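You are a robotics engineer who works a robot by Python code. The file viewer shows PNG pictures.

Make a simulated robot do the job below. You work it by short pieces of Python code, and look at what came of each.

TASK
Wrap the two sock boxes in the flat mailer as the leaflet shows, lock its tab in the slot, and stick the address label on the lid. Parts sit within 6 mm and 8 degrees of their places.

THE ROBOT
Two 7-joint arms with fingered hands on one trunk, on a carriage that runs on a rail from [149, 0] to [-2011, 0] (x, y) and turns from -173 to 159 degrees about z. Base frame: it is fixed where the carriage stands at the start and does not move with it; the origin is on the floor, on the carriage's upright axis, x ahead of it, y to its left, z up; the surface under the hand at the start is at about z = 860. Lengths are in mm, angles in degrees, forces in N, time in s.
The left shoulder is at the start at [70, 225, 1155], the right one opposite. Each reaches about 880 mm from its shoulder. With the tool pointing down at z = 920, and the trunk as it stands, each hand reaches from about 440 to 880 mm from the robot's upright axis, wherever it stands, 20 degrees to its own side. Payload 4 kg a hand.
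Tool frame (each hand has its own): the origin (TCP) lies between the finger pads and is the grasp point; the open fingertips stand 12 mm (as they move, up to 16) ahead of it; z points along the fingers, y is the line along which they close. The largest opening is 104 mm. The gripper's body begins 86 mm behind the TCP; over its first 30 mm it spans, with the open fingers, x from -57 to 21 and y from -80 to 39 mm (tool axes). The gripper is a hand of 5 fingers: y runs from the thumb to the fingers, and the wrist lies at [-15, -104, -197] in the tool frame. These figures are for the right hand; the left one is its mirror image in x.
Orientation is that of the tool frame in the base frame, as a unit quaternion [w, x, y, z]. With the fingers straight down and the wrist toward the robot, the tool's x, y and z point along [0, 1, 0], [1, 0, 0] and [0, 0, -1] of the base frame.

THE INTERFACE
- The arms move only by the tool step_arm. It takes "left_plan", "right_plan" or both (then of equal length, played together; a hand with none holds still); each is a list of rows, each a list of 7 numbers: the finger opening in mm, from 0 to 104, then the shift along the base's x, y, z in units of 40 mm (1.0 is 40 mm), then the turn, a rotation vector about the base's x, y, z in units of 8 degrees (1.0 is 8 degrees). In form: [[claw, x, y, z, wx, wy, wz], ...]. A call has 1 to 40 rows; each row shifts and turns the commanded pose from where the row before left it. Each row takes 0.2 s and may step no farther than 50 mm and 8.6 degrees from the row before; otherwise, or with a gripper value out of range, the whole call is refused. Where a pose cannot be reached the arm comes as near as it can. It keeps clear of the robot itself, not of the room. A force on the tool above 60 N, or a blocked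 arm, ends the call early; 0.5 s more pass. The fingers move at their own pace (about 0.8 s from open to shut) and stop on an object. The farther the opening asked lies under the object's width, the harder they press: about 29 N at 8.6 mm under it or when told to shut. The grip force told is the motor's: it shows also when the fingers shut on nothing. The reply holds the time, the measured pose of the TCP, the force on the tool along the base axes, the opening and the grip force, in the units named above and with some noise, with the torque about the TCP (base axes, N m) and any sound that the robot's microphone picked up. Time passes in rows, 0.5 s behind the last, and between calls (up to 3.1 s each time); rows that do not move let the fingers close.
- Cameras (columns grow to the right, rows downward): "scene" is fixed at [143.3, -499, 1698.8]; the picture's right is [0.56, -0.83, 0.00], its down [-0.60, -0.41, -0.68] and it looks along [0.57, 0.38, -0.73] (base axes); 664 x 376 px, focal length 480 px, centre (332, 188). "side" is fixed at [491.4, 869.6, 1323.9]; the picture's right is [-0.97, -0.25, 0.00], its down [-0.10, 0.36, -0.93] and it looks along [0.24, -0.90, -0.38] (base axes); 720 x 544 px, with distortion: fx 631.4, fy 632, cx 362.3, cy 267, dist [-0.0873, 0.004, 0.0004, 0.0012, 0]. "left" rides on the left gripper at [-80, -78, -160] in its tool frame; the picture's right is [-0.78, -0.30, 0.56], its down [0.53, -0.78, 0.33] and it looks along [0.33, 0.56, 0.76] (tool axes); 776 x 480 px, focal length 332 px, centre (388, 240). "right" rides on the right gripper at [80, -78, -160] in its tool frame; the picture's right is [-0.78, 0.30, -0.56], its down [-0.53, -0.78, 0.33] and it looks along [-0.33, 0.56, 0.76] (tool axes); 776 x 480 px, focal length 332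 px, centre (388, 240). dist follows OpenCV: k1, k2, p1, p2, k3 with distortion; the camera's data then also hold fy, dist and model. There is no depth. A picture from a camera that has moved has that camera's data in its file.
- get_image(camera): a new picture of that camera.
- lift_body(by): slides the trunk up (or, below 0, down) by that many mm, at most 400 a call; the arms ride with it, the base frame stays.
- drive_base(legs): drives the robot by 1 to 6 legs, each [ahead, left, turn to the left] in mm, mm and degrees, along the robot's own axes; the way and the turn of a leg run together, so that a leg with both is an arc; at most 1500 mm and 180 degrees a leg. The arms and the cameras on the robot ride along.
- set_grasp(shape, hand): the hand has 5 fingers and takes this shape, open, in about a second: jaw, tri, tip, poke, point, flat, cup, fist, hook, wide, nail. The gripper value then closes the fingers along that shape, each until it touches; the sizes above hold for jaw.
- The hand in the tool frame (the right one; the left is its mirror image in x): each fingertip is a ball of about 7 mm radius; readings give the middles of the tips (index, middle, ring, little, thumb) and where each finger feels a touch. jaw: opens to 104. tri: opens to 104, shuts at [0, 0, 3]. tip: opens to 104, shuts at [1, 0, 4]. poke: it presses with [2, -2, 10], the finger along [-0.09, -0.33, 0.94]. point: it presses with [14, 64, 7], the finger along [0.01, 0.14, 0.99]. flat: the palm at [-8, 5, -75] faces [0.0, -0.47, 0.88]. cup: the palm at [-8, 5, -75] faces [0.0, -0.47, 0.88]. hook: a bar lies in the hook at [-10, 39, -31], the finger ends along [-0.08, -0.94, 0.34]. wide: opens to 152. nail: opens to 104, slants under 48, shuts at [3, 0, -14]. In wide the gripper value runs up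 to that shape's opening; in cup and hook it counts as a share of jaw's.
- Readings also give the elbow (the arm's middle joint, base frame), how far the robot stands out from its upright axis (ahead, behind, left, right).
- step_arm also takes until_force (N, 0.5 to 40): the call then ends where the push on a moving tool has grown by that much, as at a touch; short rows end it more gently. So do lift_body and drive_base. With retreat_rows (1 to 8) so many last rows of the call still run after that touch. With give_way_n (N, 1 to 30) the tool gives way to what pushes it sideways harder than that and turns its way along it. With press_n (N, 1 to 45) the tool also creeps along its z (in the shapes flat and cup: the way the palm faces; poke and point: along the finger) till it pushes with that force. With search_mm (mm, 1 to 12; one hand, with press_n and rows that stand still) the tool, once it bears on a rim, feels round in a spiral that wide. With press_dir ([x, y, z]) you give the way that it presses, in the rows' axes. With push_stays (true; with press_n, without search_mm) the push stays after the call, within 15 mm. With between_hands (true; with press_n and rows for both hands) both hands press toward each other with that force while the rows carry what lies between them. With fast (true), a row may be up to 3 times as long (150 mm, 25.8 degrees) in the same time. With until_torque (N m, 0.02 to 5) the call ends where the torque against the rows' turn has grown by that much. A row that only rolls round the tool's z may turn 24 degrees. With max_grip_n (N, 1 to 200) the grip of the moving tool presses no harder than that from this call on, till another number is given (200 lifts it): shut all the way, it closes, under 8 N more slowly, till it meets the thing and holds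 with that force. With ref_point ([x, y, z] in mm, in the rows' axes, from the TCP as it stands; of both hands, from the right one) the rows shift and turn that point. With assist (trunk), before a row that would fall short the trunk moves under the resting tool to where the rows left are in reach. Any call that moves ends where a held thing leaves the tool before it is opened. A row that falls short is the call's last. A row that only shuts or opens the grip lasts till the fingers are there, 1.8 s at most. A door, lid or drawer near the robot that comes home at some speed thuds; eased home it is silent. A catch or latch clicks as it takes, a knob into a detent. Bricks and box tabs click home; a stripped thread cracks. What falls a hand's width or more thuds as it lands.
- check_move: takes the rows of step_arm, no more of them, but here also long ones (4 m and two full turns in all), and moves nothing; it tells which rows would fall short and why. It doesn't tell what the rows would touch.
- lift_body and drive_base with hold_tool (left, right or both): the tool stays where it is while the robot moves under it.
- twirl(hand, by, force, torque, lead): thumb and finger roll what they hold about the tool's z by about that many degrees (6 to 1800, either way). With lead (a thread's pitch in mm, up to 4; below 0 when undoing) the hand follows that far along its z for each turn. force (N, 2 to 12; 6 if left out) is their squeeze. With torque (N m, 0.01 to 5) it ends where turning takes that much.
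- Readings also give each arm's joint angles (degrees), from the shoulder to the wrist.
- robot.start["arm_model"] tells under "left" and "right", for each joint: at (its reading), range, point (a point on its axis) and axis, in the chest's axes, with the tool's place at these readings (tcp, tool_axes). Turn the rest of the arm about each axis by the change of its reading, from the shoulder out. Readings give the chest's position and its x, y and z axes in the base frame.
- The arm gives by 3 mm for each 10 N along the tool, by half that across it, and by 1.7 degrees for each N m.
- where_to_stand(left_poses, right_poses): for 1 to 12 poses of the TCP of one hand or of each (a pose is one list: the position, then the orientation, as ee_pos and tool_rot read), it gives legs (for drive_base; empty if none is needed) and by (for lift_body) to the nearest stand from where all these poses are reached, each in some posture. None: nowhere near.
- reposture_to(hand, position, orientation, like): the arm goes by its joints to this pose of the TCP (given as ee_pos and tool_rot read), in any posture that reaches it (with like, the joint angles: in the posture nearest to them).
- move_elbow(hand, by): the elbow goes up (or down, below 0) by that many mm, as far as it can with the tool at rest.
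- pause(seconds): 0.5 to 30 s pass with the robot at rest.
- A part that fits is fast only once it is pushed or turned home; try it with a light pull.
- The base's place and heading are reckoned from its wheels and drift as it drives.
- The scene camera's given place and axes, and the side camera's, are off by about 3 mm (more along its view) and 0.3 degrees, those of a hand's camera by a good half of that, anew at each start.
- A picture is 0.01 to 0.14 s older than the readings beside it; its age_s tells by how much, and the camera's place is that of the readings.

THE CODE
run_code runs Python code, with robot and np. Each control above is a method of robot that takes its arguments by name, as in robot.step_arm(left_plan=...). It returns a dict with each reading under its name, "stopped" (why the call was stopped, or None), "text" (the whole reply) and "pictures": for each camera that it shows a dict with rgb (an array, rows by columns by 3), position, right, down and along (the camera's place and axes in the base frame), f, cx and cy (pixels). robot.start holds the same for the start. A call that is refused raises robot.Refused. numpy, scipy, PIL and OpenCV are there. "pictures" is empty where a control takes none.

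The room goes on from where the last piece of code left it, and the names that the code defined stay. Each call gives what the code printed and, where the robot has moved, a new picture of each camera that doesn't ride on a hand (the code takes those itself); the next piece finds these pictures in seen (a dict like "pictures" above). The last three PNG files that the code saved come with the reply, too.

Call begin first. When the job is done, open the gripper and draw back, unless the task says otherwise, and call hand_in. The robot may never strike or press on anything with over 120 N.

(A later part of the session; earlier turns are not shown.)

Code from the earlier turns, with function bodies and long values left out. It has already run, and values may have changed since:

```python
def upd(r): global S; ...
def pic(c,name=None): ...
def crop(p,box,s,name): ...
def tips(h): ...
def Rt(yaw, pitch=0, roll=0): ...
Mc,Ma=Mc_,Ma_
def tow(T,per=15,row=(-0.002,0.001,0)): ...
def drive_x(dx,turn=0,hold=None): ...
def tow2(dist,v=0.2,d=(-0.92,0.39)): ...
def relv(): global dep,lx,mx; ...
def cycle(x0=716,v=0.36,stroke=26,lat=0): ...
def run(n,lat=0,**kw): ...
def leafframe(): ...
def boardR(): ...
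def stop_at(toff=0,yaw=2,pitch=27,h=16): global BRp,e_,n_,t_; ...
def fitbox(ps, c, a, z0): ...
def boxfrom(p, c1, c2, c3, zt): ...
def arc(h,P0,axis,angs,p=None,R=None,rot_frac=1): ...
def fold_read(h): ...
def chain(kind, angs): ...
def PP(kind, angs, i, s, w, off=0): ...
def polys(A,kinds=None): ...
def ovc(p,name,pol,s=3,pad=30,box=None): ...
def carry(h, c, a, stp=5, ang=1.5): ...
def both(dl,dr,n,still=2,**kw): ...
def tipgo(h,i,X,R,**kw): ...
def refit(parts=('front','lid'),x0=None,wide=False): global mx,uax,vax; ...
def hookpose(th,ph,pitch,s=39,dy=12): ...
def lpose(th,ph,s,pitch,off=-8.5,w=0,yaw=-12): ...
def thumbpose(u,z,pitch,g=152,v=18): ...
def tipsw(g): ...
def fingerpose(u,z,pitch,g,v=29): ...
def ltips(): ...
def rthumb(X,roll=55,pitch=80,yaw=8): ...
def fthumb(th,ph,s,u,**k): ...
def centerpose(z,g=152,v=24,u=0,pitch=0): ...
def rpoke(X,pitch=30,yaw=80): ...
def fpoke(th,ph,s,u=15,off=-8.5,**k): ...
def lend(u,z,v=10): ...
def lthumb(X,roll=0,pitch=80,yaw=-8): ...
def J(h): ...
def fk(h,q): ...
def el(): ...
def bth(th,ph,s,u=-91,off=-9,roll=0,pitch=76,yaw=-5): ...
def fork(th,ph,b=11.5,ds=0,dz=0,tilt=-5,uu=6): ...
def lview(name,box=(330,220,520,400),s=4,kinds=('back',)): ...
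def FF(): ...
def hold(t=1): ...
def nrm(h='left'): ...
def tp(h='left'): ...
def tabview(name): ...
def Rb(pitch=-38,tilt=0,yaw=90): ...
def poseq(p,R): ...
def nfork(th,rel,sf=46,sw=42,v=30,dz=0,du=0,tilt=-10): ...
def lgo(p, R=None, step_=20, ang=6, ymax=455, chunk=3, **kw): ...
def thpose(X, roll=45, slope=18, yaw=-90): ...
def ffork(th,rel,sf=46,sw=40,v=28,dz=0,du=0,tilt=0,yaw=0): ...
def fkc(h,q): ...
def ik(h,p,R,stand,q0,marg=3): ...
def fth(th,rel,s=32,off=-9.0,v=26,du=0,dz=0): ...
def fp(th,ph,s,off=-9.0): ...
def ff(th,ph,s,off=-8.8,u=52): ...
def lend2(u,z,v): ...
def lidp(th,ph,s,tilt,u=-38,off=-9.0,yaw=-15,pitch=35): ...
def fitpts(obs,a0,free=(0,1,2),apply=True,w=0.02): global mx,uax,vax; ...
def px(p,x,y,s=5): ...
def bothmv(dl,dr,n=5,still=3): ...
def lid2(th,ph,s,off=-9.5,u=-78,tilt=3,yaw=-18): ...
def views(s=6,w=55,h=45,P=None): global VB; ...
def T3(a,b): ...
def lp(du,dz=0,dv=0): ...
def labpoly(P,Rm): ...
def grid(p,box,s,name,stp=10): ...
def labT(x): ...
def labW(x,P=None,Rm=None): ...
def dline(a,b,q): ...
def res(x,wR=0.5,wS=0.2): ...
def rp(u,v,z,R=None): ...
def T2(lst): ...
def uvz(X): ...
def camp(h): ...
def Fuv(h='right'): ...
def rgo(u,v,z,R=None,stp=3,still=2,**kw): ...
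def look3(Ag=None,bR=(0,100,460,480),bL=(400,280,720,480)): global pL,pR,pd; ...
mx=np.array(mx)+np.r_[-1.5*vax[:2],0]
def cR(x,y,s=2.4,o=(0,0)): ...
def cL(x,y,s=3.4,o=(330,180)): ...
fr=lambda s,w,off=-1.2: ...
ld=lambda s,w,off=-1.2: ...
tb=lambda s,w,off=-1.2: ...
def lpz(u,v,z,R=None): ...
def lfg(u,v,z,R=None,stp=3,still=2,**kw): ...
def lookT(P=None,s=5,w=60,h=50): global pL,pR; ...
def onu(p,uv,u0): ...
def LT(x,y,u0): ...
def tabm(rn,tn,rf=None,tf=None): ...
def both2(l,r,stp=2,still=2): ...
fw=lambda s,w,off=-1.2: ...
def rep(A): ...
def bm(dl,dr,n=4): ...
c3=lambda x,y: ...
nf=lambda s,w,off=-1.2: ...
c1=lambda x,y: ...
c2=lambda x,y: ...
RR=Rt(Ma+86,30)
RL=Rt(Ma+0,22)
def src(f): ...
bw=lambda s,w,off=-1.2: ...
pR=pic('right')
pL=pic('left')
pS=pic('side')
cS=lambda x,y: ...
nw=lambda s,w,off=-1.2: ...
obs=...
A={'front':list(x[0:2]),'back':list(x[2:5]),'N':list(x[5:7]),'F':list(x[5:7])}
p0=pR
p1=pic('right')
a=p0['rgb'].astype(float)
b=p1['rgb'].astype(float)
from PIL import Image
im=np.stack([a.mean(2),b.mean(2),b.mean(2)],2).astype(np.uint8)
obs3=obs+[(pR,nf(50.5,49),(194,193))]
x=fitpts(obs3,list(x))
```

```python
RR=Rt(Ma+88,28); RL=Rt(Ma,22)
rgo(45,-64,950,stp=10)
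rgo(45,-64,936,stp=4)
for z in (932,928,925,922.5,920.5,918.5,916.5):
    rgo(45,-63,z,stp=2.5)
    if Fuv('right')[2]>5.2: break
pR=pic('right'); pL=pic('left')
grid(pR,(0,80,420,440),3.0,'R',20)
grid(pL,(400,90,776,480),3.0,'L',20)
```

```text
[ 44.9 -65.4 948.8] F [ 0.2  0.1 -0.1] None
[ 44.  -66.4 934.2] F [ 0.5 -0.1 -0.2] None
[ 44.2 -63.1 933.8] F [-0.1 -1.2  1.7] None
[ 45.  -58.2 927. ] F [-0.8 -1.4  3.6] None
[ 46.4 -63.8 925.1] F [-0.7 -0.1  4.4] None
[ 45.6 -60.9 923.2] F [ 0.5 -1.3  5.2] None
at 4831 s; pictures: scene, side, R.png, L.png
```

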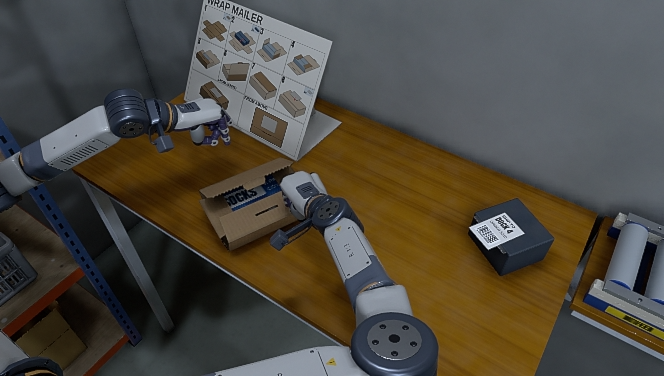

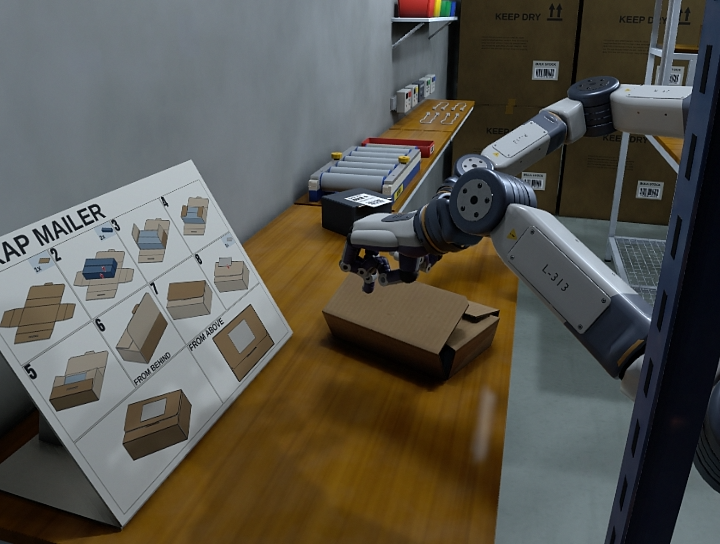

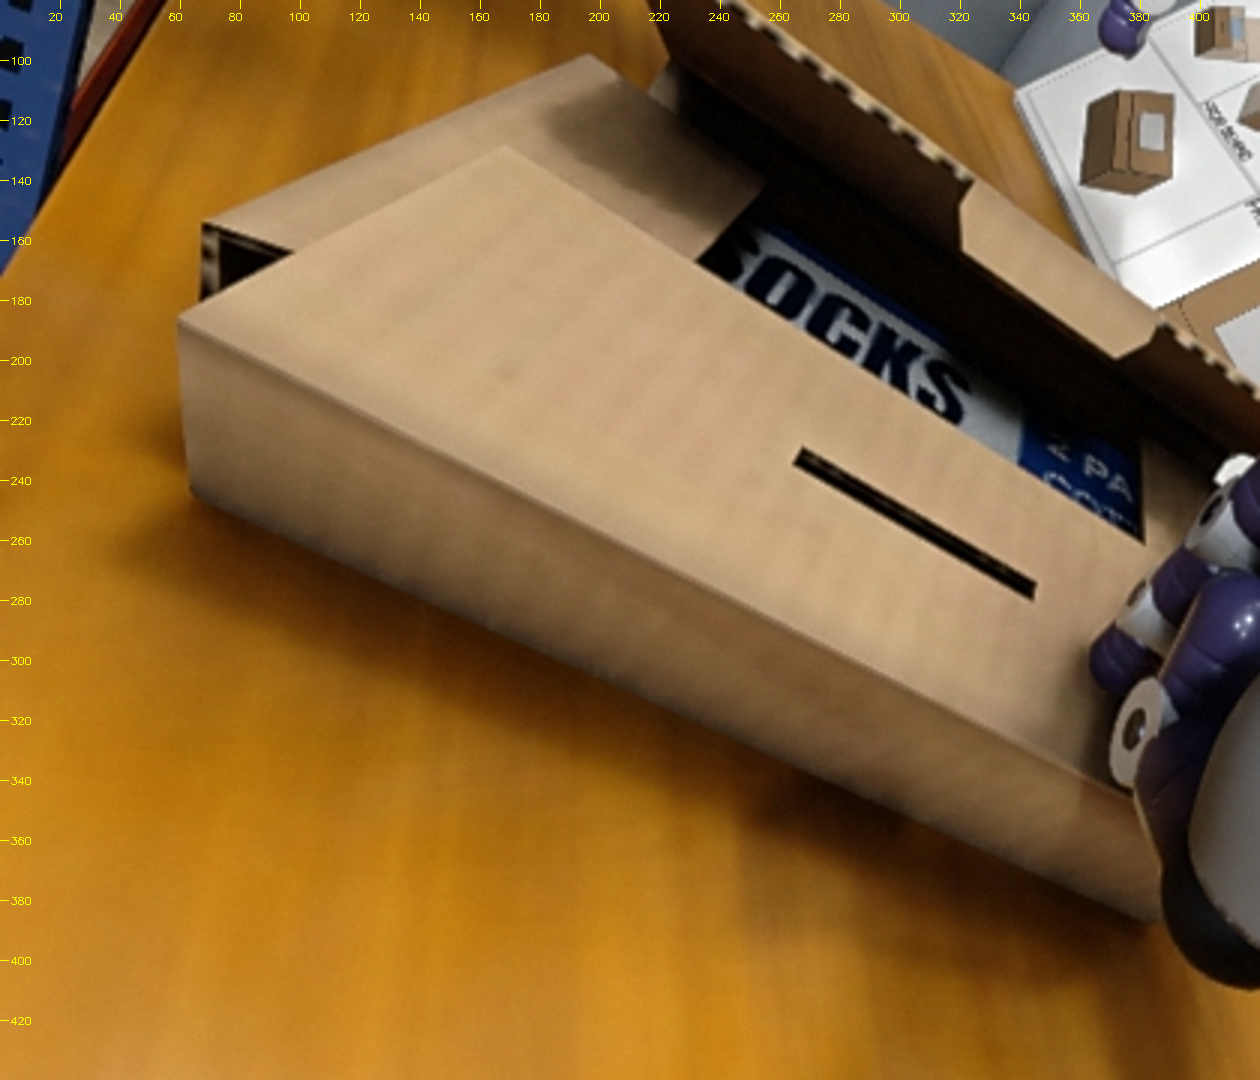

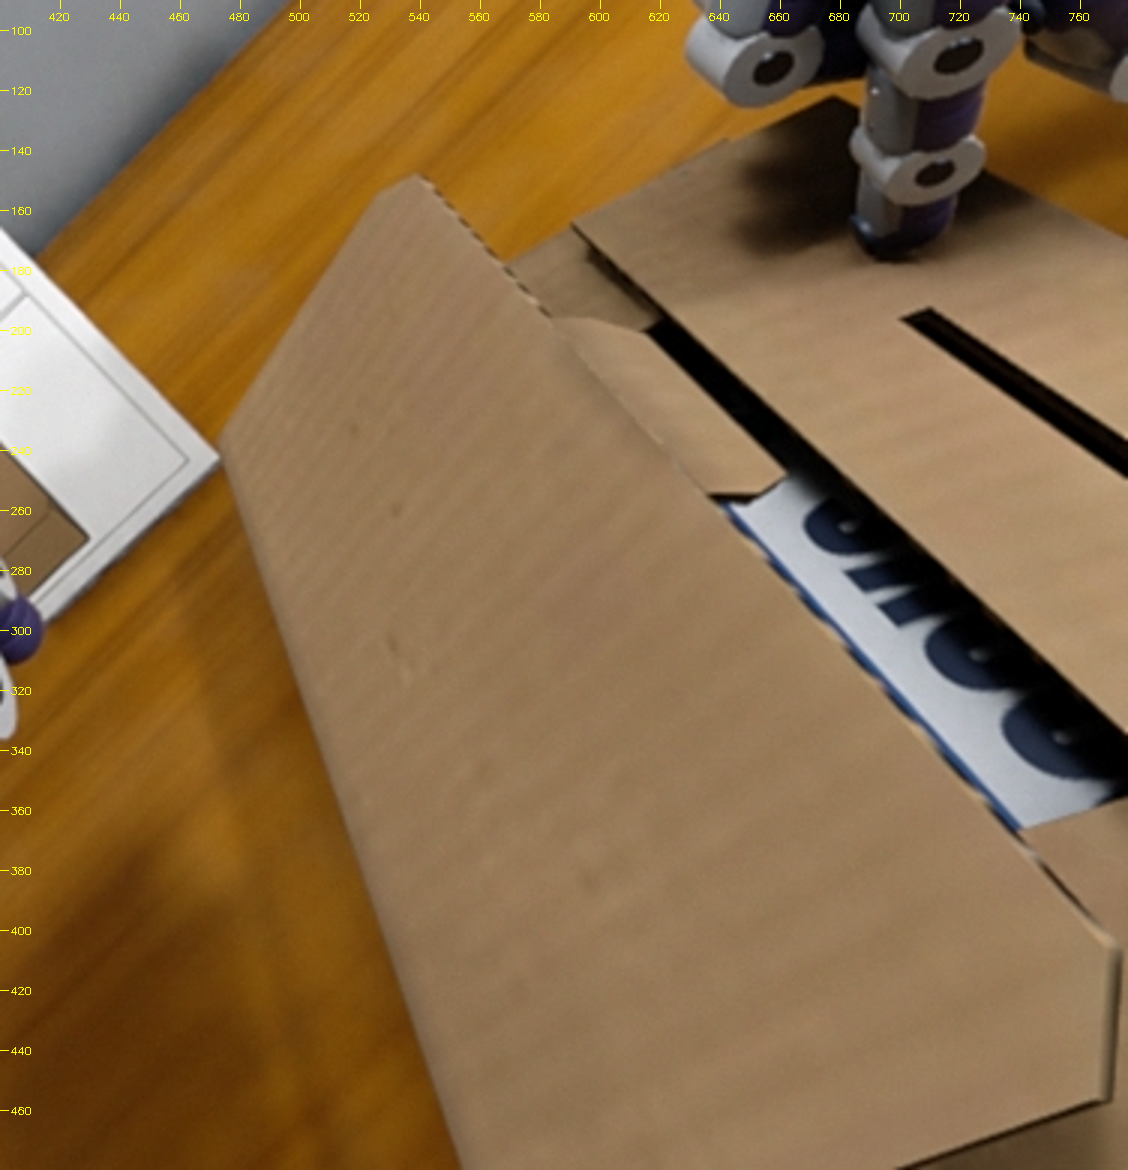

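```python
obs=[(pR,fr(34.5,-26),(267.5,228.5)),(pR,fr(29.5,-26),(264.3,234.5)),(pR,fr(29.5,26),(344.5,280)),(pR,fr(34.5,26),(345.5,274.3)),
(pR,fr(62,-95.5),(168.5,128.3)),(pR,fr(0,-101.5),(59.5,185.5)),(pR,fw(0,101.5),(382,387)),(pR,fw(0,-101.5),(63.5,244)),
(pR,tb(15.5,-20),(321,163.5)),(pR,tb(15.5,20),(371.7,199.5)),
(pR,nf(0,-61),(67.5,154.5)),(pR,nf(0,61),(197,98)),(pR,nf(50.5,49),(255.5,141)),
(pL,fr(62,95.5),(590.5,164)),(pL,fr(0,101.5),(678,122)),(pL,fr(34.5,26),(700,196)),(pL,fr(29.5,26),(710,192.3)),
(pL,ld(96,91),(539,147.5)),(pL,ld(85.5,101.5),(526,153.5)),(pL,ld(0,101.5),(472,236)),(pL,tb(15.5,20),(615,200.5)),(pL,tb(15.5,-20),(662.5,248.5)),(pL,ld(85.5,-101.5),(768,456)),(pL,ld(96,-91),(770.5,404))]
x=fitpts(obs,list(x),apply=False)
print(Fuv('right'))
upd(robot.pause(seconds=30)); print(Fuv('right'),uvz(tips('right')[0]))
upd(robot.pause(seconds=30)); print(Fuv('right'),uvz(tips('right')[0]))
```

```text
fit [ 70.7  99.4  65.   83.   80.7  77.3 100.7  -0.3  -0.5   0.7] res [ 2.4  0.9  2.5  0.9  2.   0.4  2.3 -0.1 -0.4 -0.6  1.1 -1.6  5.   0.9 -0.9  1.   2.1 -1.8  2.7 -1.4  1.6 -3.3 -0.8 -2.8  1.2  0.7  1.3  1.1  0.3  0.4  2.
  1.8  2.1  1.8  0.9  0.5  0.5  1.3  1.   2.   0.9  2.7  0.9  1.3 -0.1  0.5  0.7 -1.   0.1  0.5 -0.1  0.1  0.   0.   0.1]
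[ 0.5 -1.3  5.2]
[-0.2 -0.3  4.2] [ 44.6 -58.9 922.5]
[-0.1 -0.1  3.8] [ 44.8 -59.  922.4]
at 4891 s; pictures: scene, side
```

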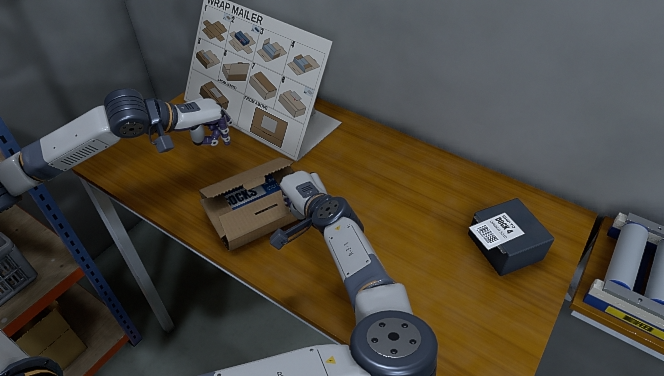

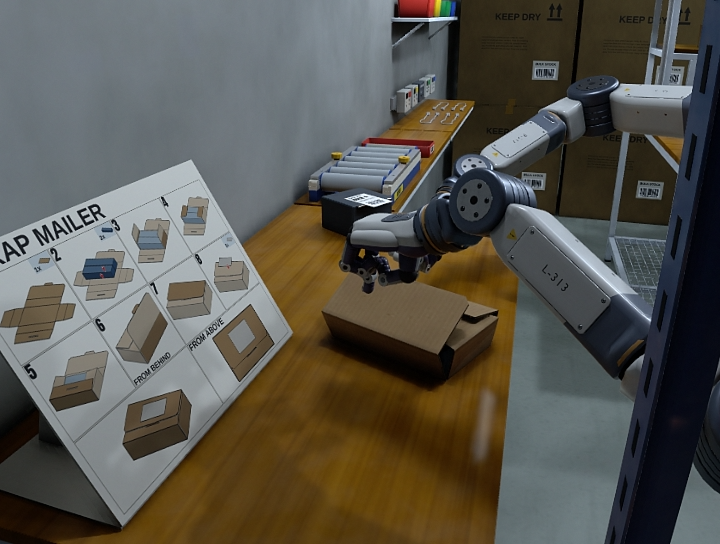

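```python
for z in (920.5,918.5,917,915.5):
    rgo(45,-64,z,stp=2.5)
    if Fuv('right')[2]>7: break
upd(robot.pause(seconds=5)); print(Fuv('right'),uvz(tips('right')[0]))
pR=pic('right'); pL=pic('left')
grid(pR,(0,80,420,440),3.0,'R',20)
grid(pL,(400,90,776,480),3.0,'L',20)
```

```text
[ 45.6 -60.2 922. ] F [-0.9  0.5  5.6] None
[ 46.6 -59.1 920.6] F [0.2 0.1 7.3] None
[-0.3  0.4  7.4] [ 46.4 -60.7 920.5]
at 4898 s; pictures: scene, side, R.png, L.png
```

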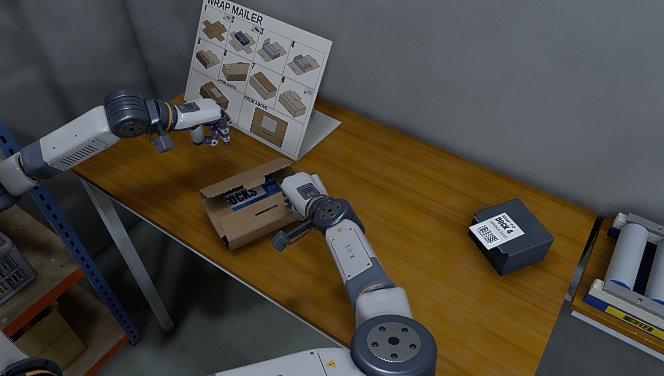

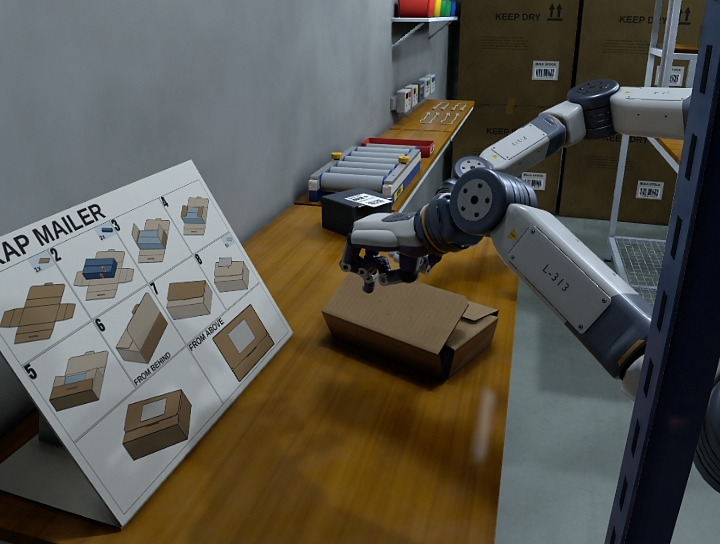

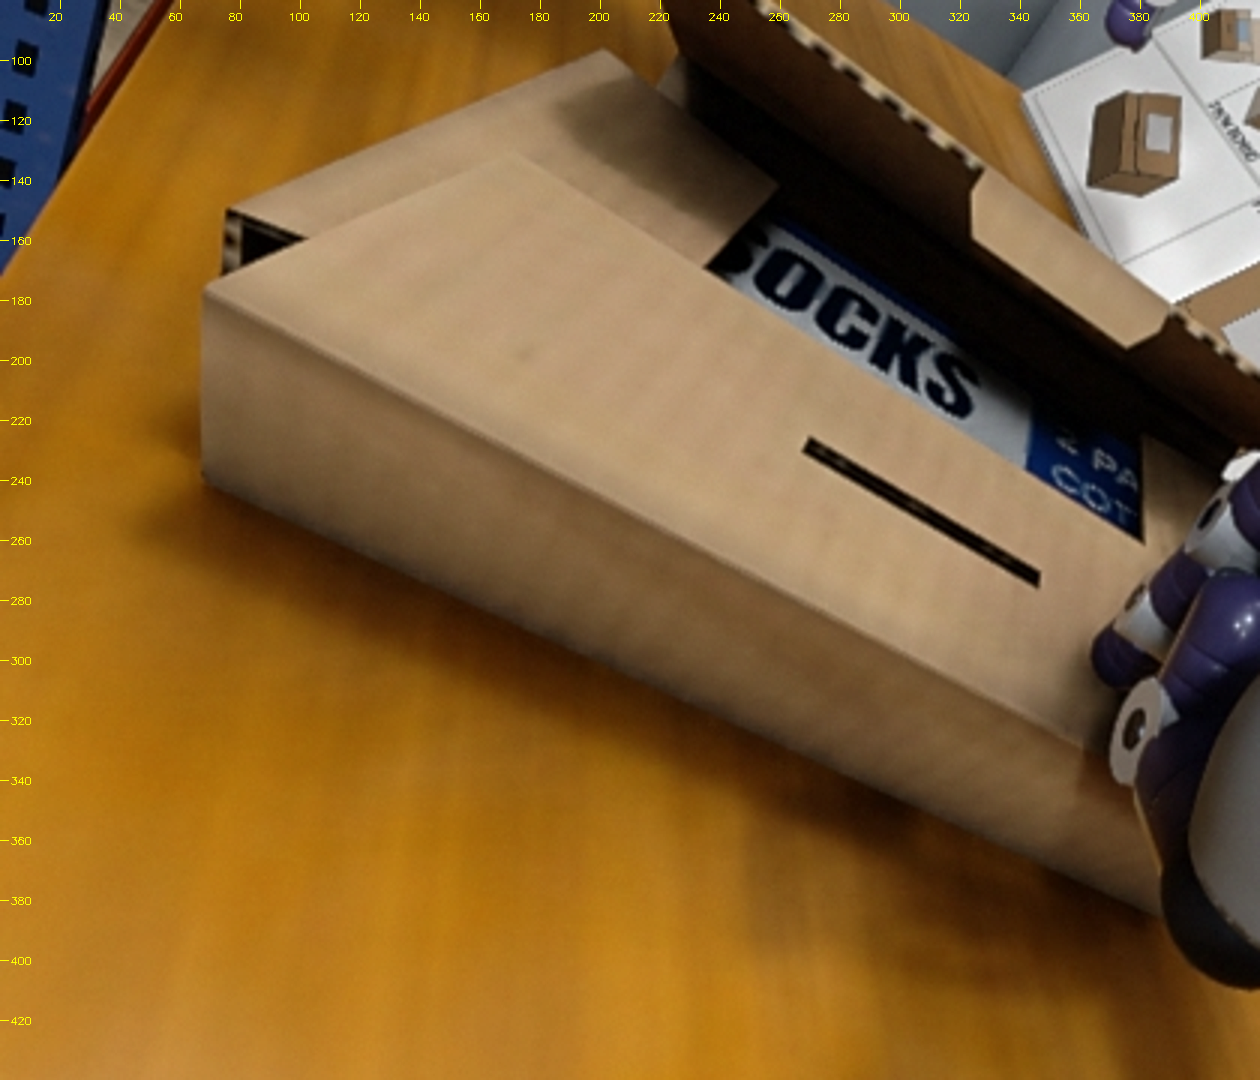

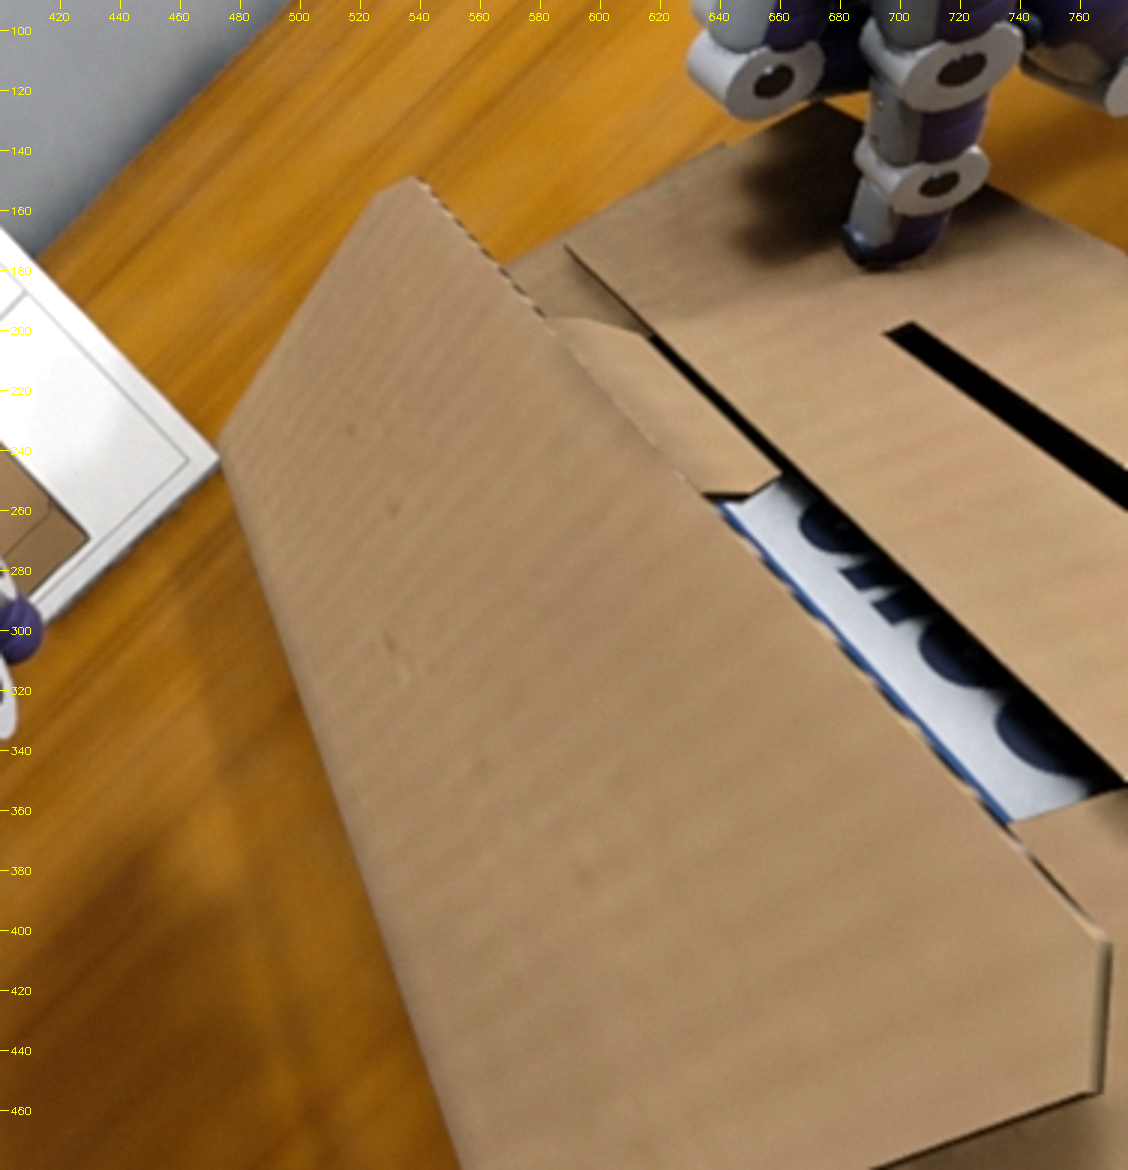

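```python
bm((0,0,0),(0,0,1.5),n=2)
lfg(3,106,945,stp=8)
lfg(3,104,907,stp=6)
lfg(3,92,907,stp=3)
lfg(3,82,907,stp=3)
lfg(3,75,907,stp=2)
print(Fuv('right'),uvz(tips('right')[0]))
pR=pic('right'); pL=pic('left'); pS=pic('side'); crop(pS,(300,240,520,400),5,'S')
grid(pR,(0,60,440,420),3.0,'R',20)
grid(pL,(380,50,776,480),3.0,'L',20)
```

```text
FL [0.06, -0.04, -0.22] FR [-0.66, 0.56, 5.24] touch [True, False, False, False, False]
   L [ -7.8 116.  988.6] [ 0.1 -0.  -0.2] R [ 46.5 -60.9 920.8] [-0.8  0.2  5.2] None
L [  2.8 106.4 942.5] F [0.  0.4 0.2] None [281.7, 394.7, 1002.8]
L [  1.8 101.4 907.2] F [0.2 0.1 0. ] None [276.2, 391.3, 984.6]
L [  5.2  92.4 905.6] F [-0.2  0.8  0.8] None [273.5, 383.9, 983.5]
L [  3.5  82.2 905.6] F [1.2 1.6 0.6] None [275.1, 385.1, 980.6]
L [  3.   76.7 907.1] F [-0.8  1.6  0.1] None [272.3, 383.8, 979.6]
[-0.4  0.1  5.7] [ 46.7 -60.9 920.8]
at 4907 s; pictures: scene, side, S.png, R.png, L.png
```

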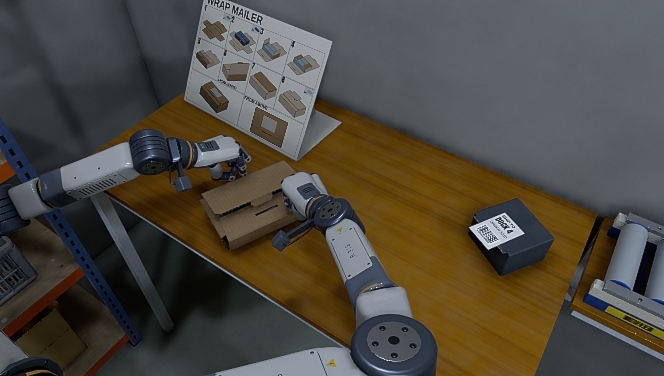

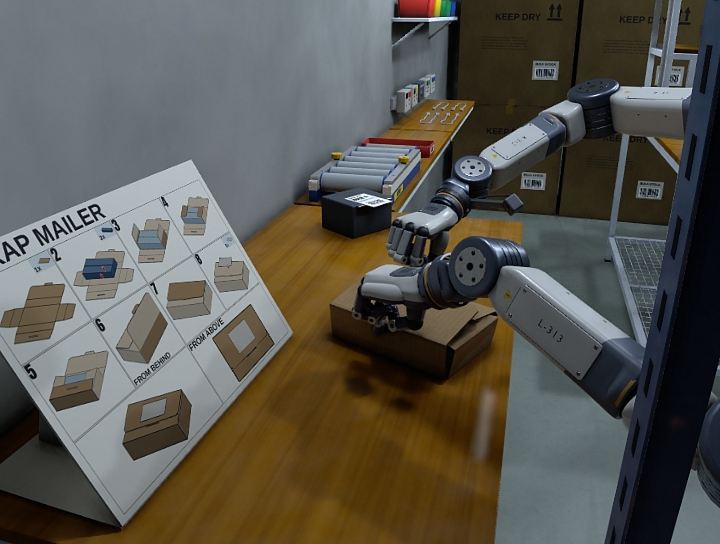

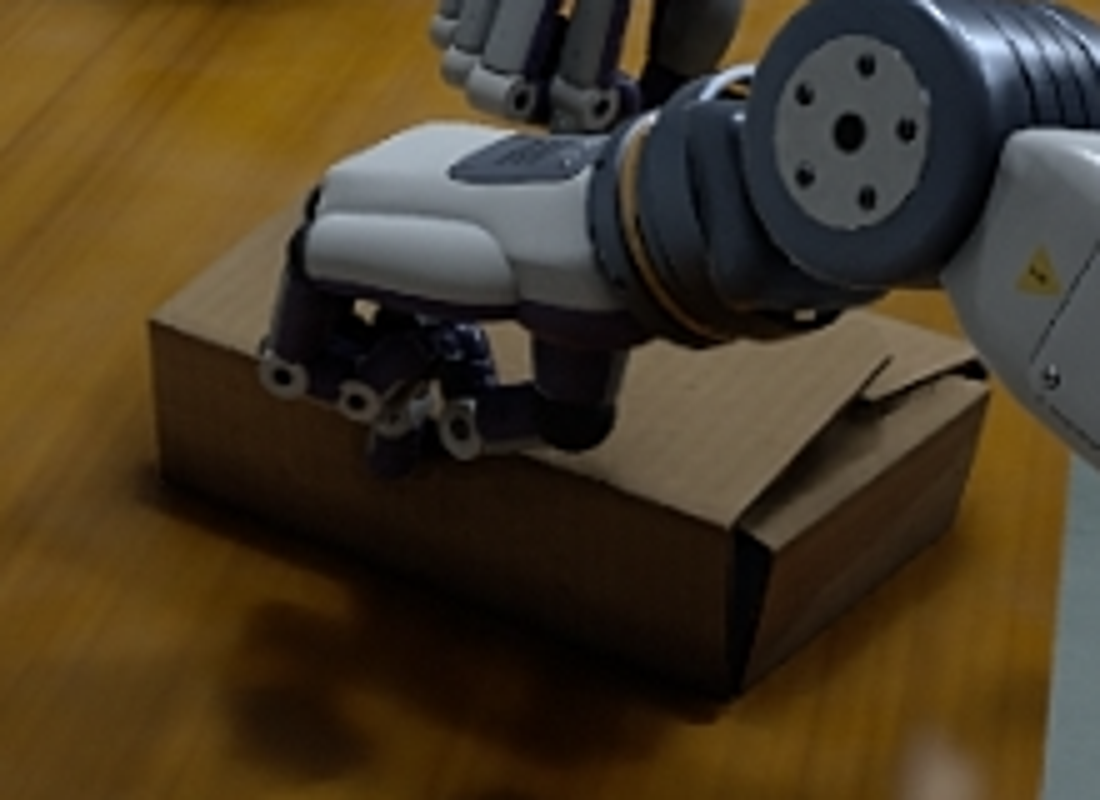

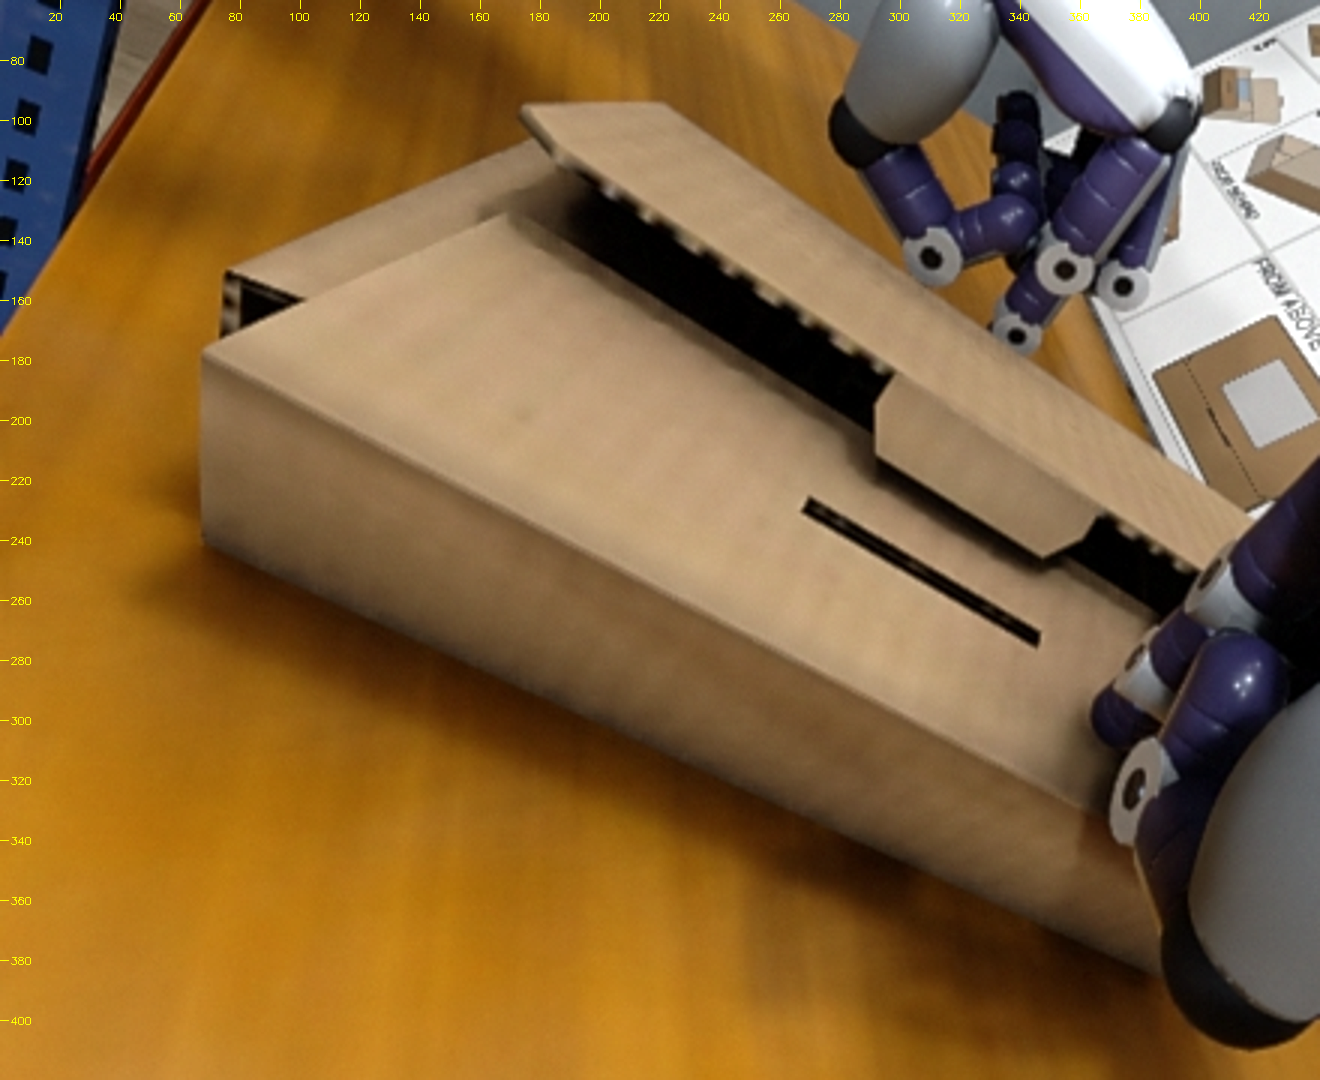

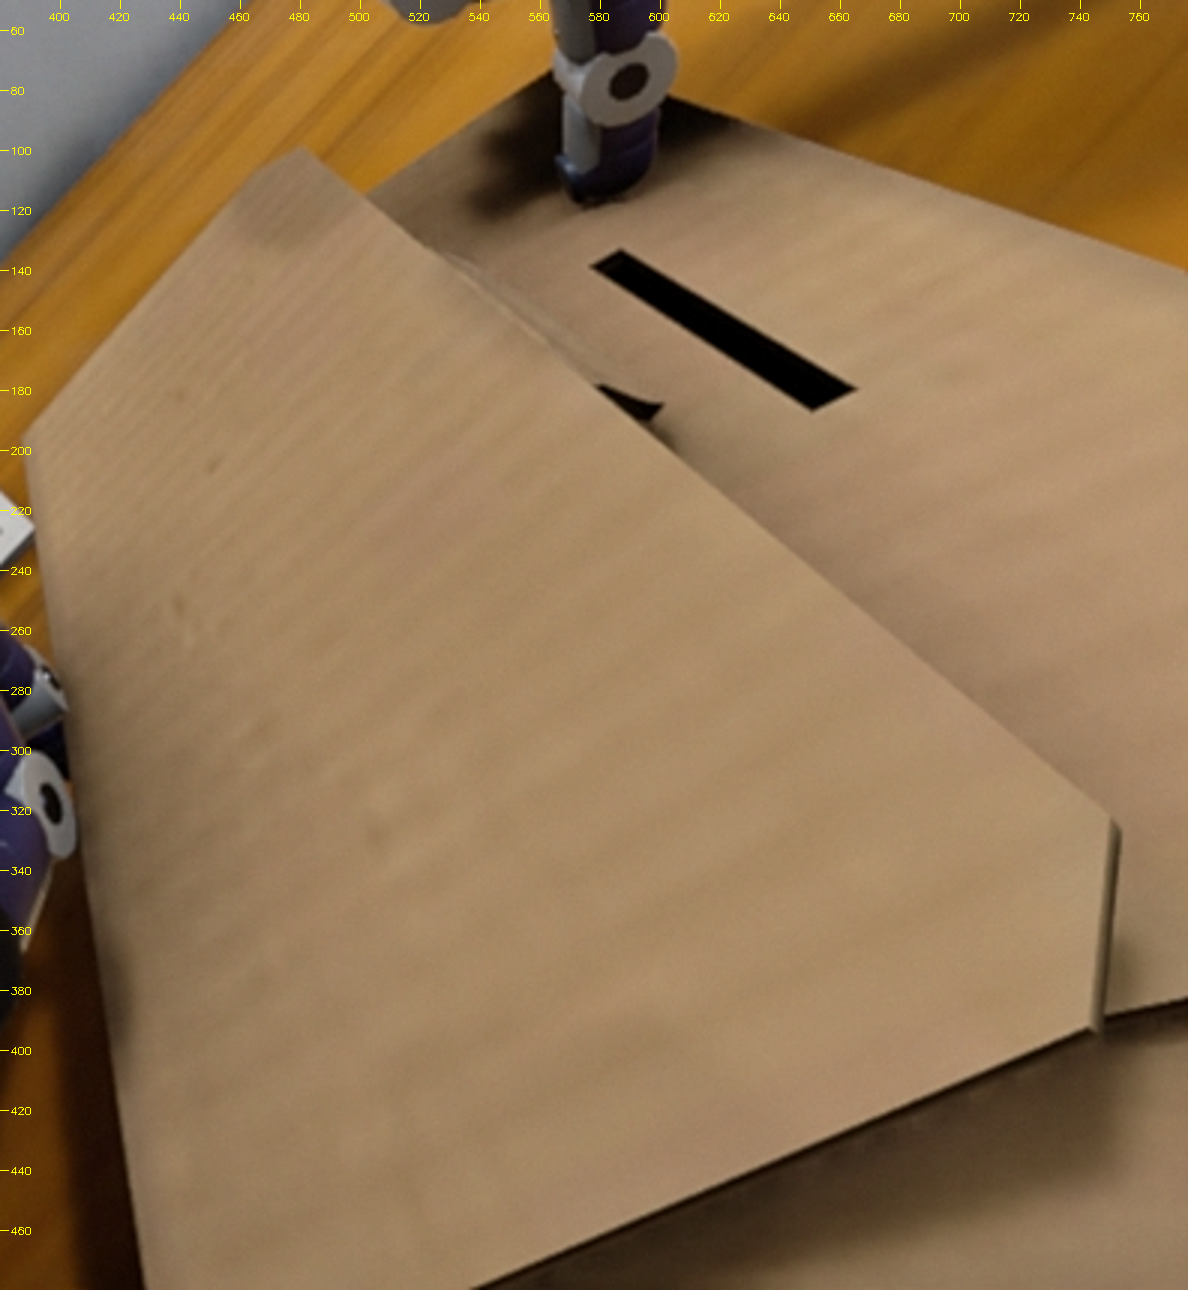

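```python
bm((0,-3,0),(0,0,0),n=2)
bm((0,-3,0),(0,0,0),n=2)
bm((0,0,0),(0,0,3),n=2)
bm((0,0,0),(0,-2,5),n=3)
bm((0,0,0),(0,-4,8),n=3)
bm((0,0,0),(0,-15,25),n=4)
pR=pic('right'); pL=pic('left'); pS=pic('side'); crop(pS,(300,240,520,400),5,'S')
grid(pR,(0,60,440,420),3.0,'R',20)
grid(pL,(380,50,776,480),3.0,'L',20)
```

```text
FL [1.36, 1.57, -0.13] FR [-0.14, -0.4, 5.86] touch [True, False, False, False, False]
   L [  4.4  73.4 906.4] [ 0.6  2.  -0.1] R [ 46.8 -61.  920.9] [ 0.  -0.4  5.9] None
FL [0.7, 2.38, 0.93] FR [-0.11, -0.74, 5.68] touch [True, False, False, False, False]
   L [  2.8  69.4 906.3] [-0.3  2.5  0.9] R [ 46.3 -61.6 920.6] [ 0.2 -0.7  5.7] None
FL [0.45, 1.59, 0.75] FR [0.44, -0.58, 3.92] touch [True, False, False, False, False]
   L [  3.3  69.2 906.1] [-0.2  1.6  0.8] R [ 46.1 -60.4 919.7] [ 0.6 -0.3  3.9] None
FL [0.65, 1.58, 0.54] FR [-0.01, -0.35, 1.44] touch [True, False, False, False, False]
   L [  5.3  68.9 906.9] [-0.1  1.7  0.5] R [ 47.  -60.  924.4] [ 0.1 -0.3  1.4] None
FL [0.47, 1.15, -0.27] FR [-0.36, -0.46, 0.54] touch [True, False, False, False, False]
   L [  2.2  68.2 908. ] [-0.1  1.2 -0.3] R [ 45.  -68.7 931.6] [-0.1 -0.6  0.5] None
FL [0.06, 0.89, -0.03] FR [0.21, -0.15, -0.02] touch [True, False, False, False, False]
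   L [  0.1  68.3 905.5] [-0.3  0.8 -0. ] R [ 46.2 -82.3 956.2] [ 0.2 -0.1 -0. ] None
at 4916 s; pictures: scene, side, S.png, R.png, L.png
```

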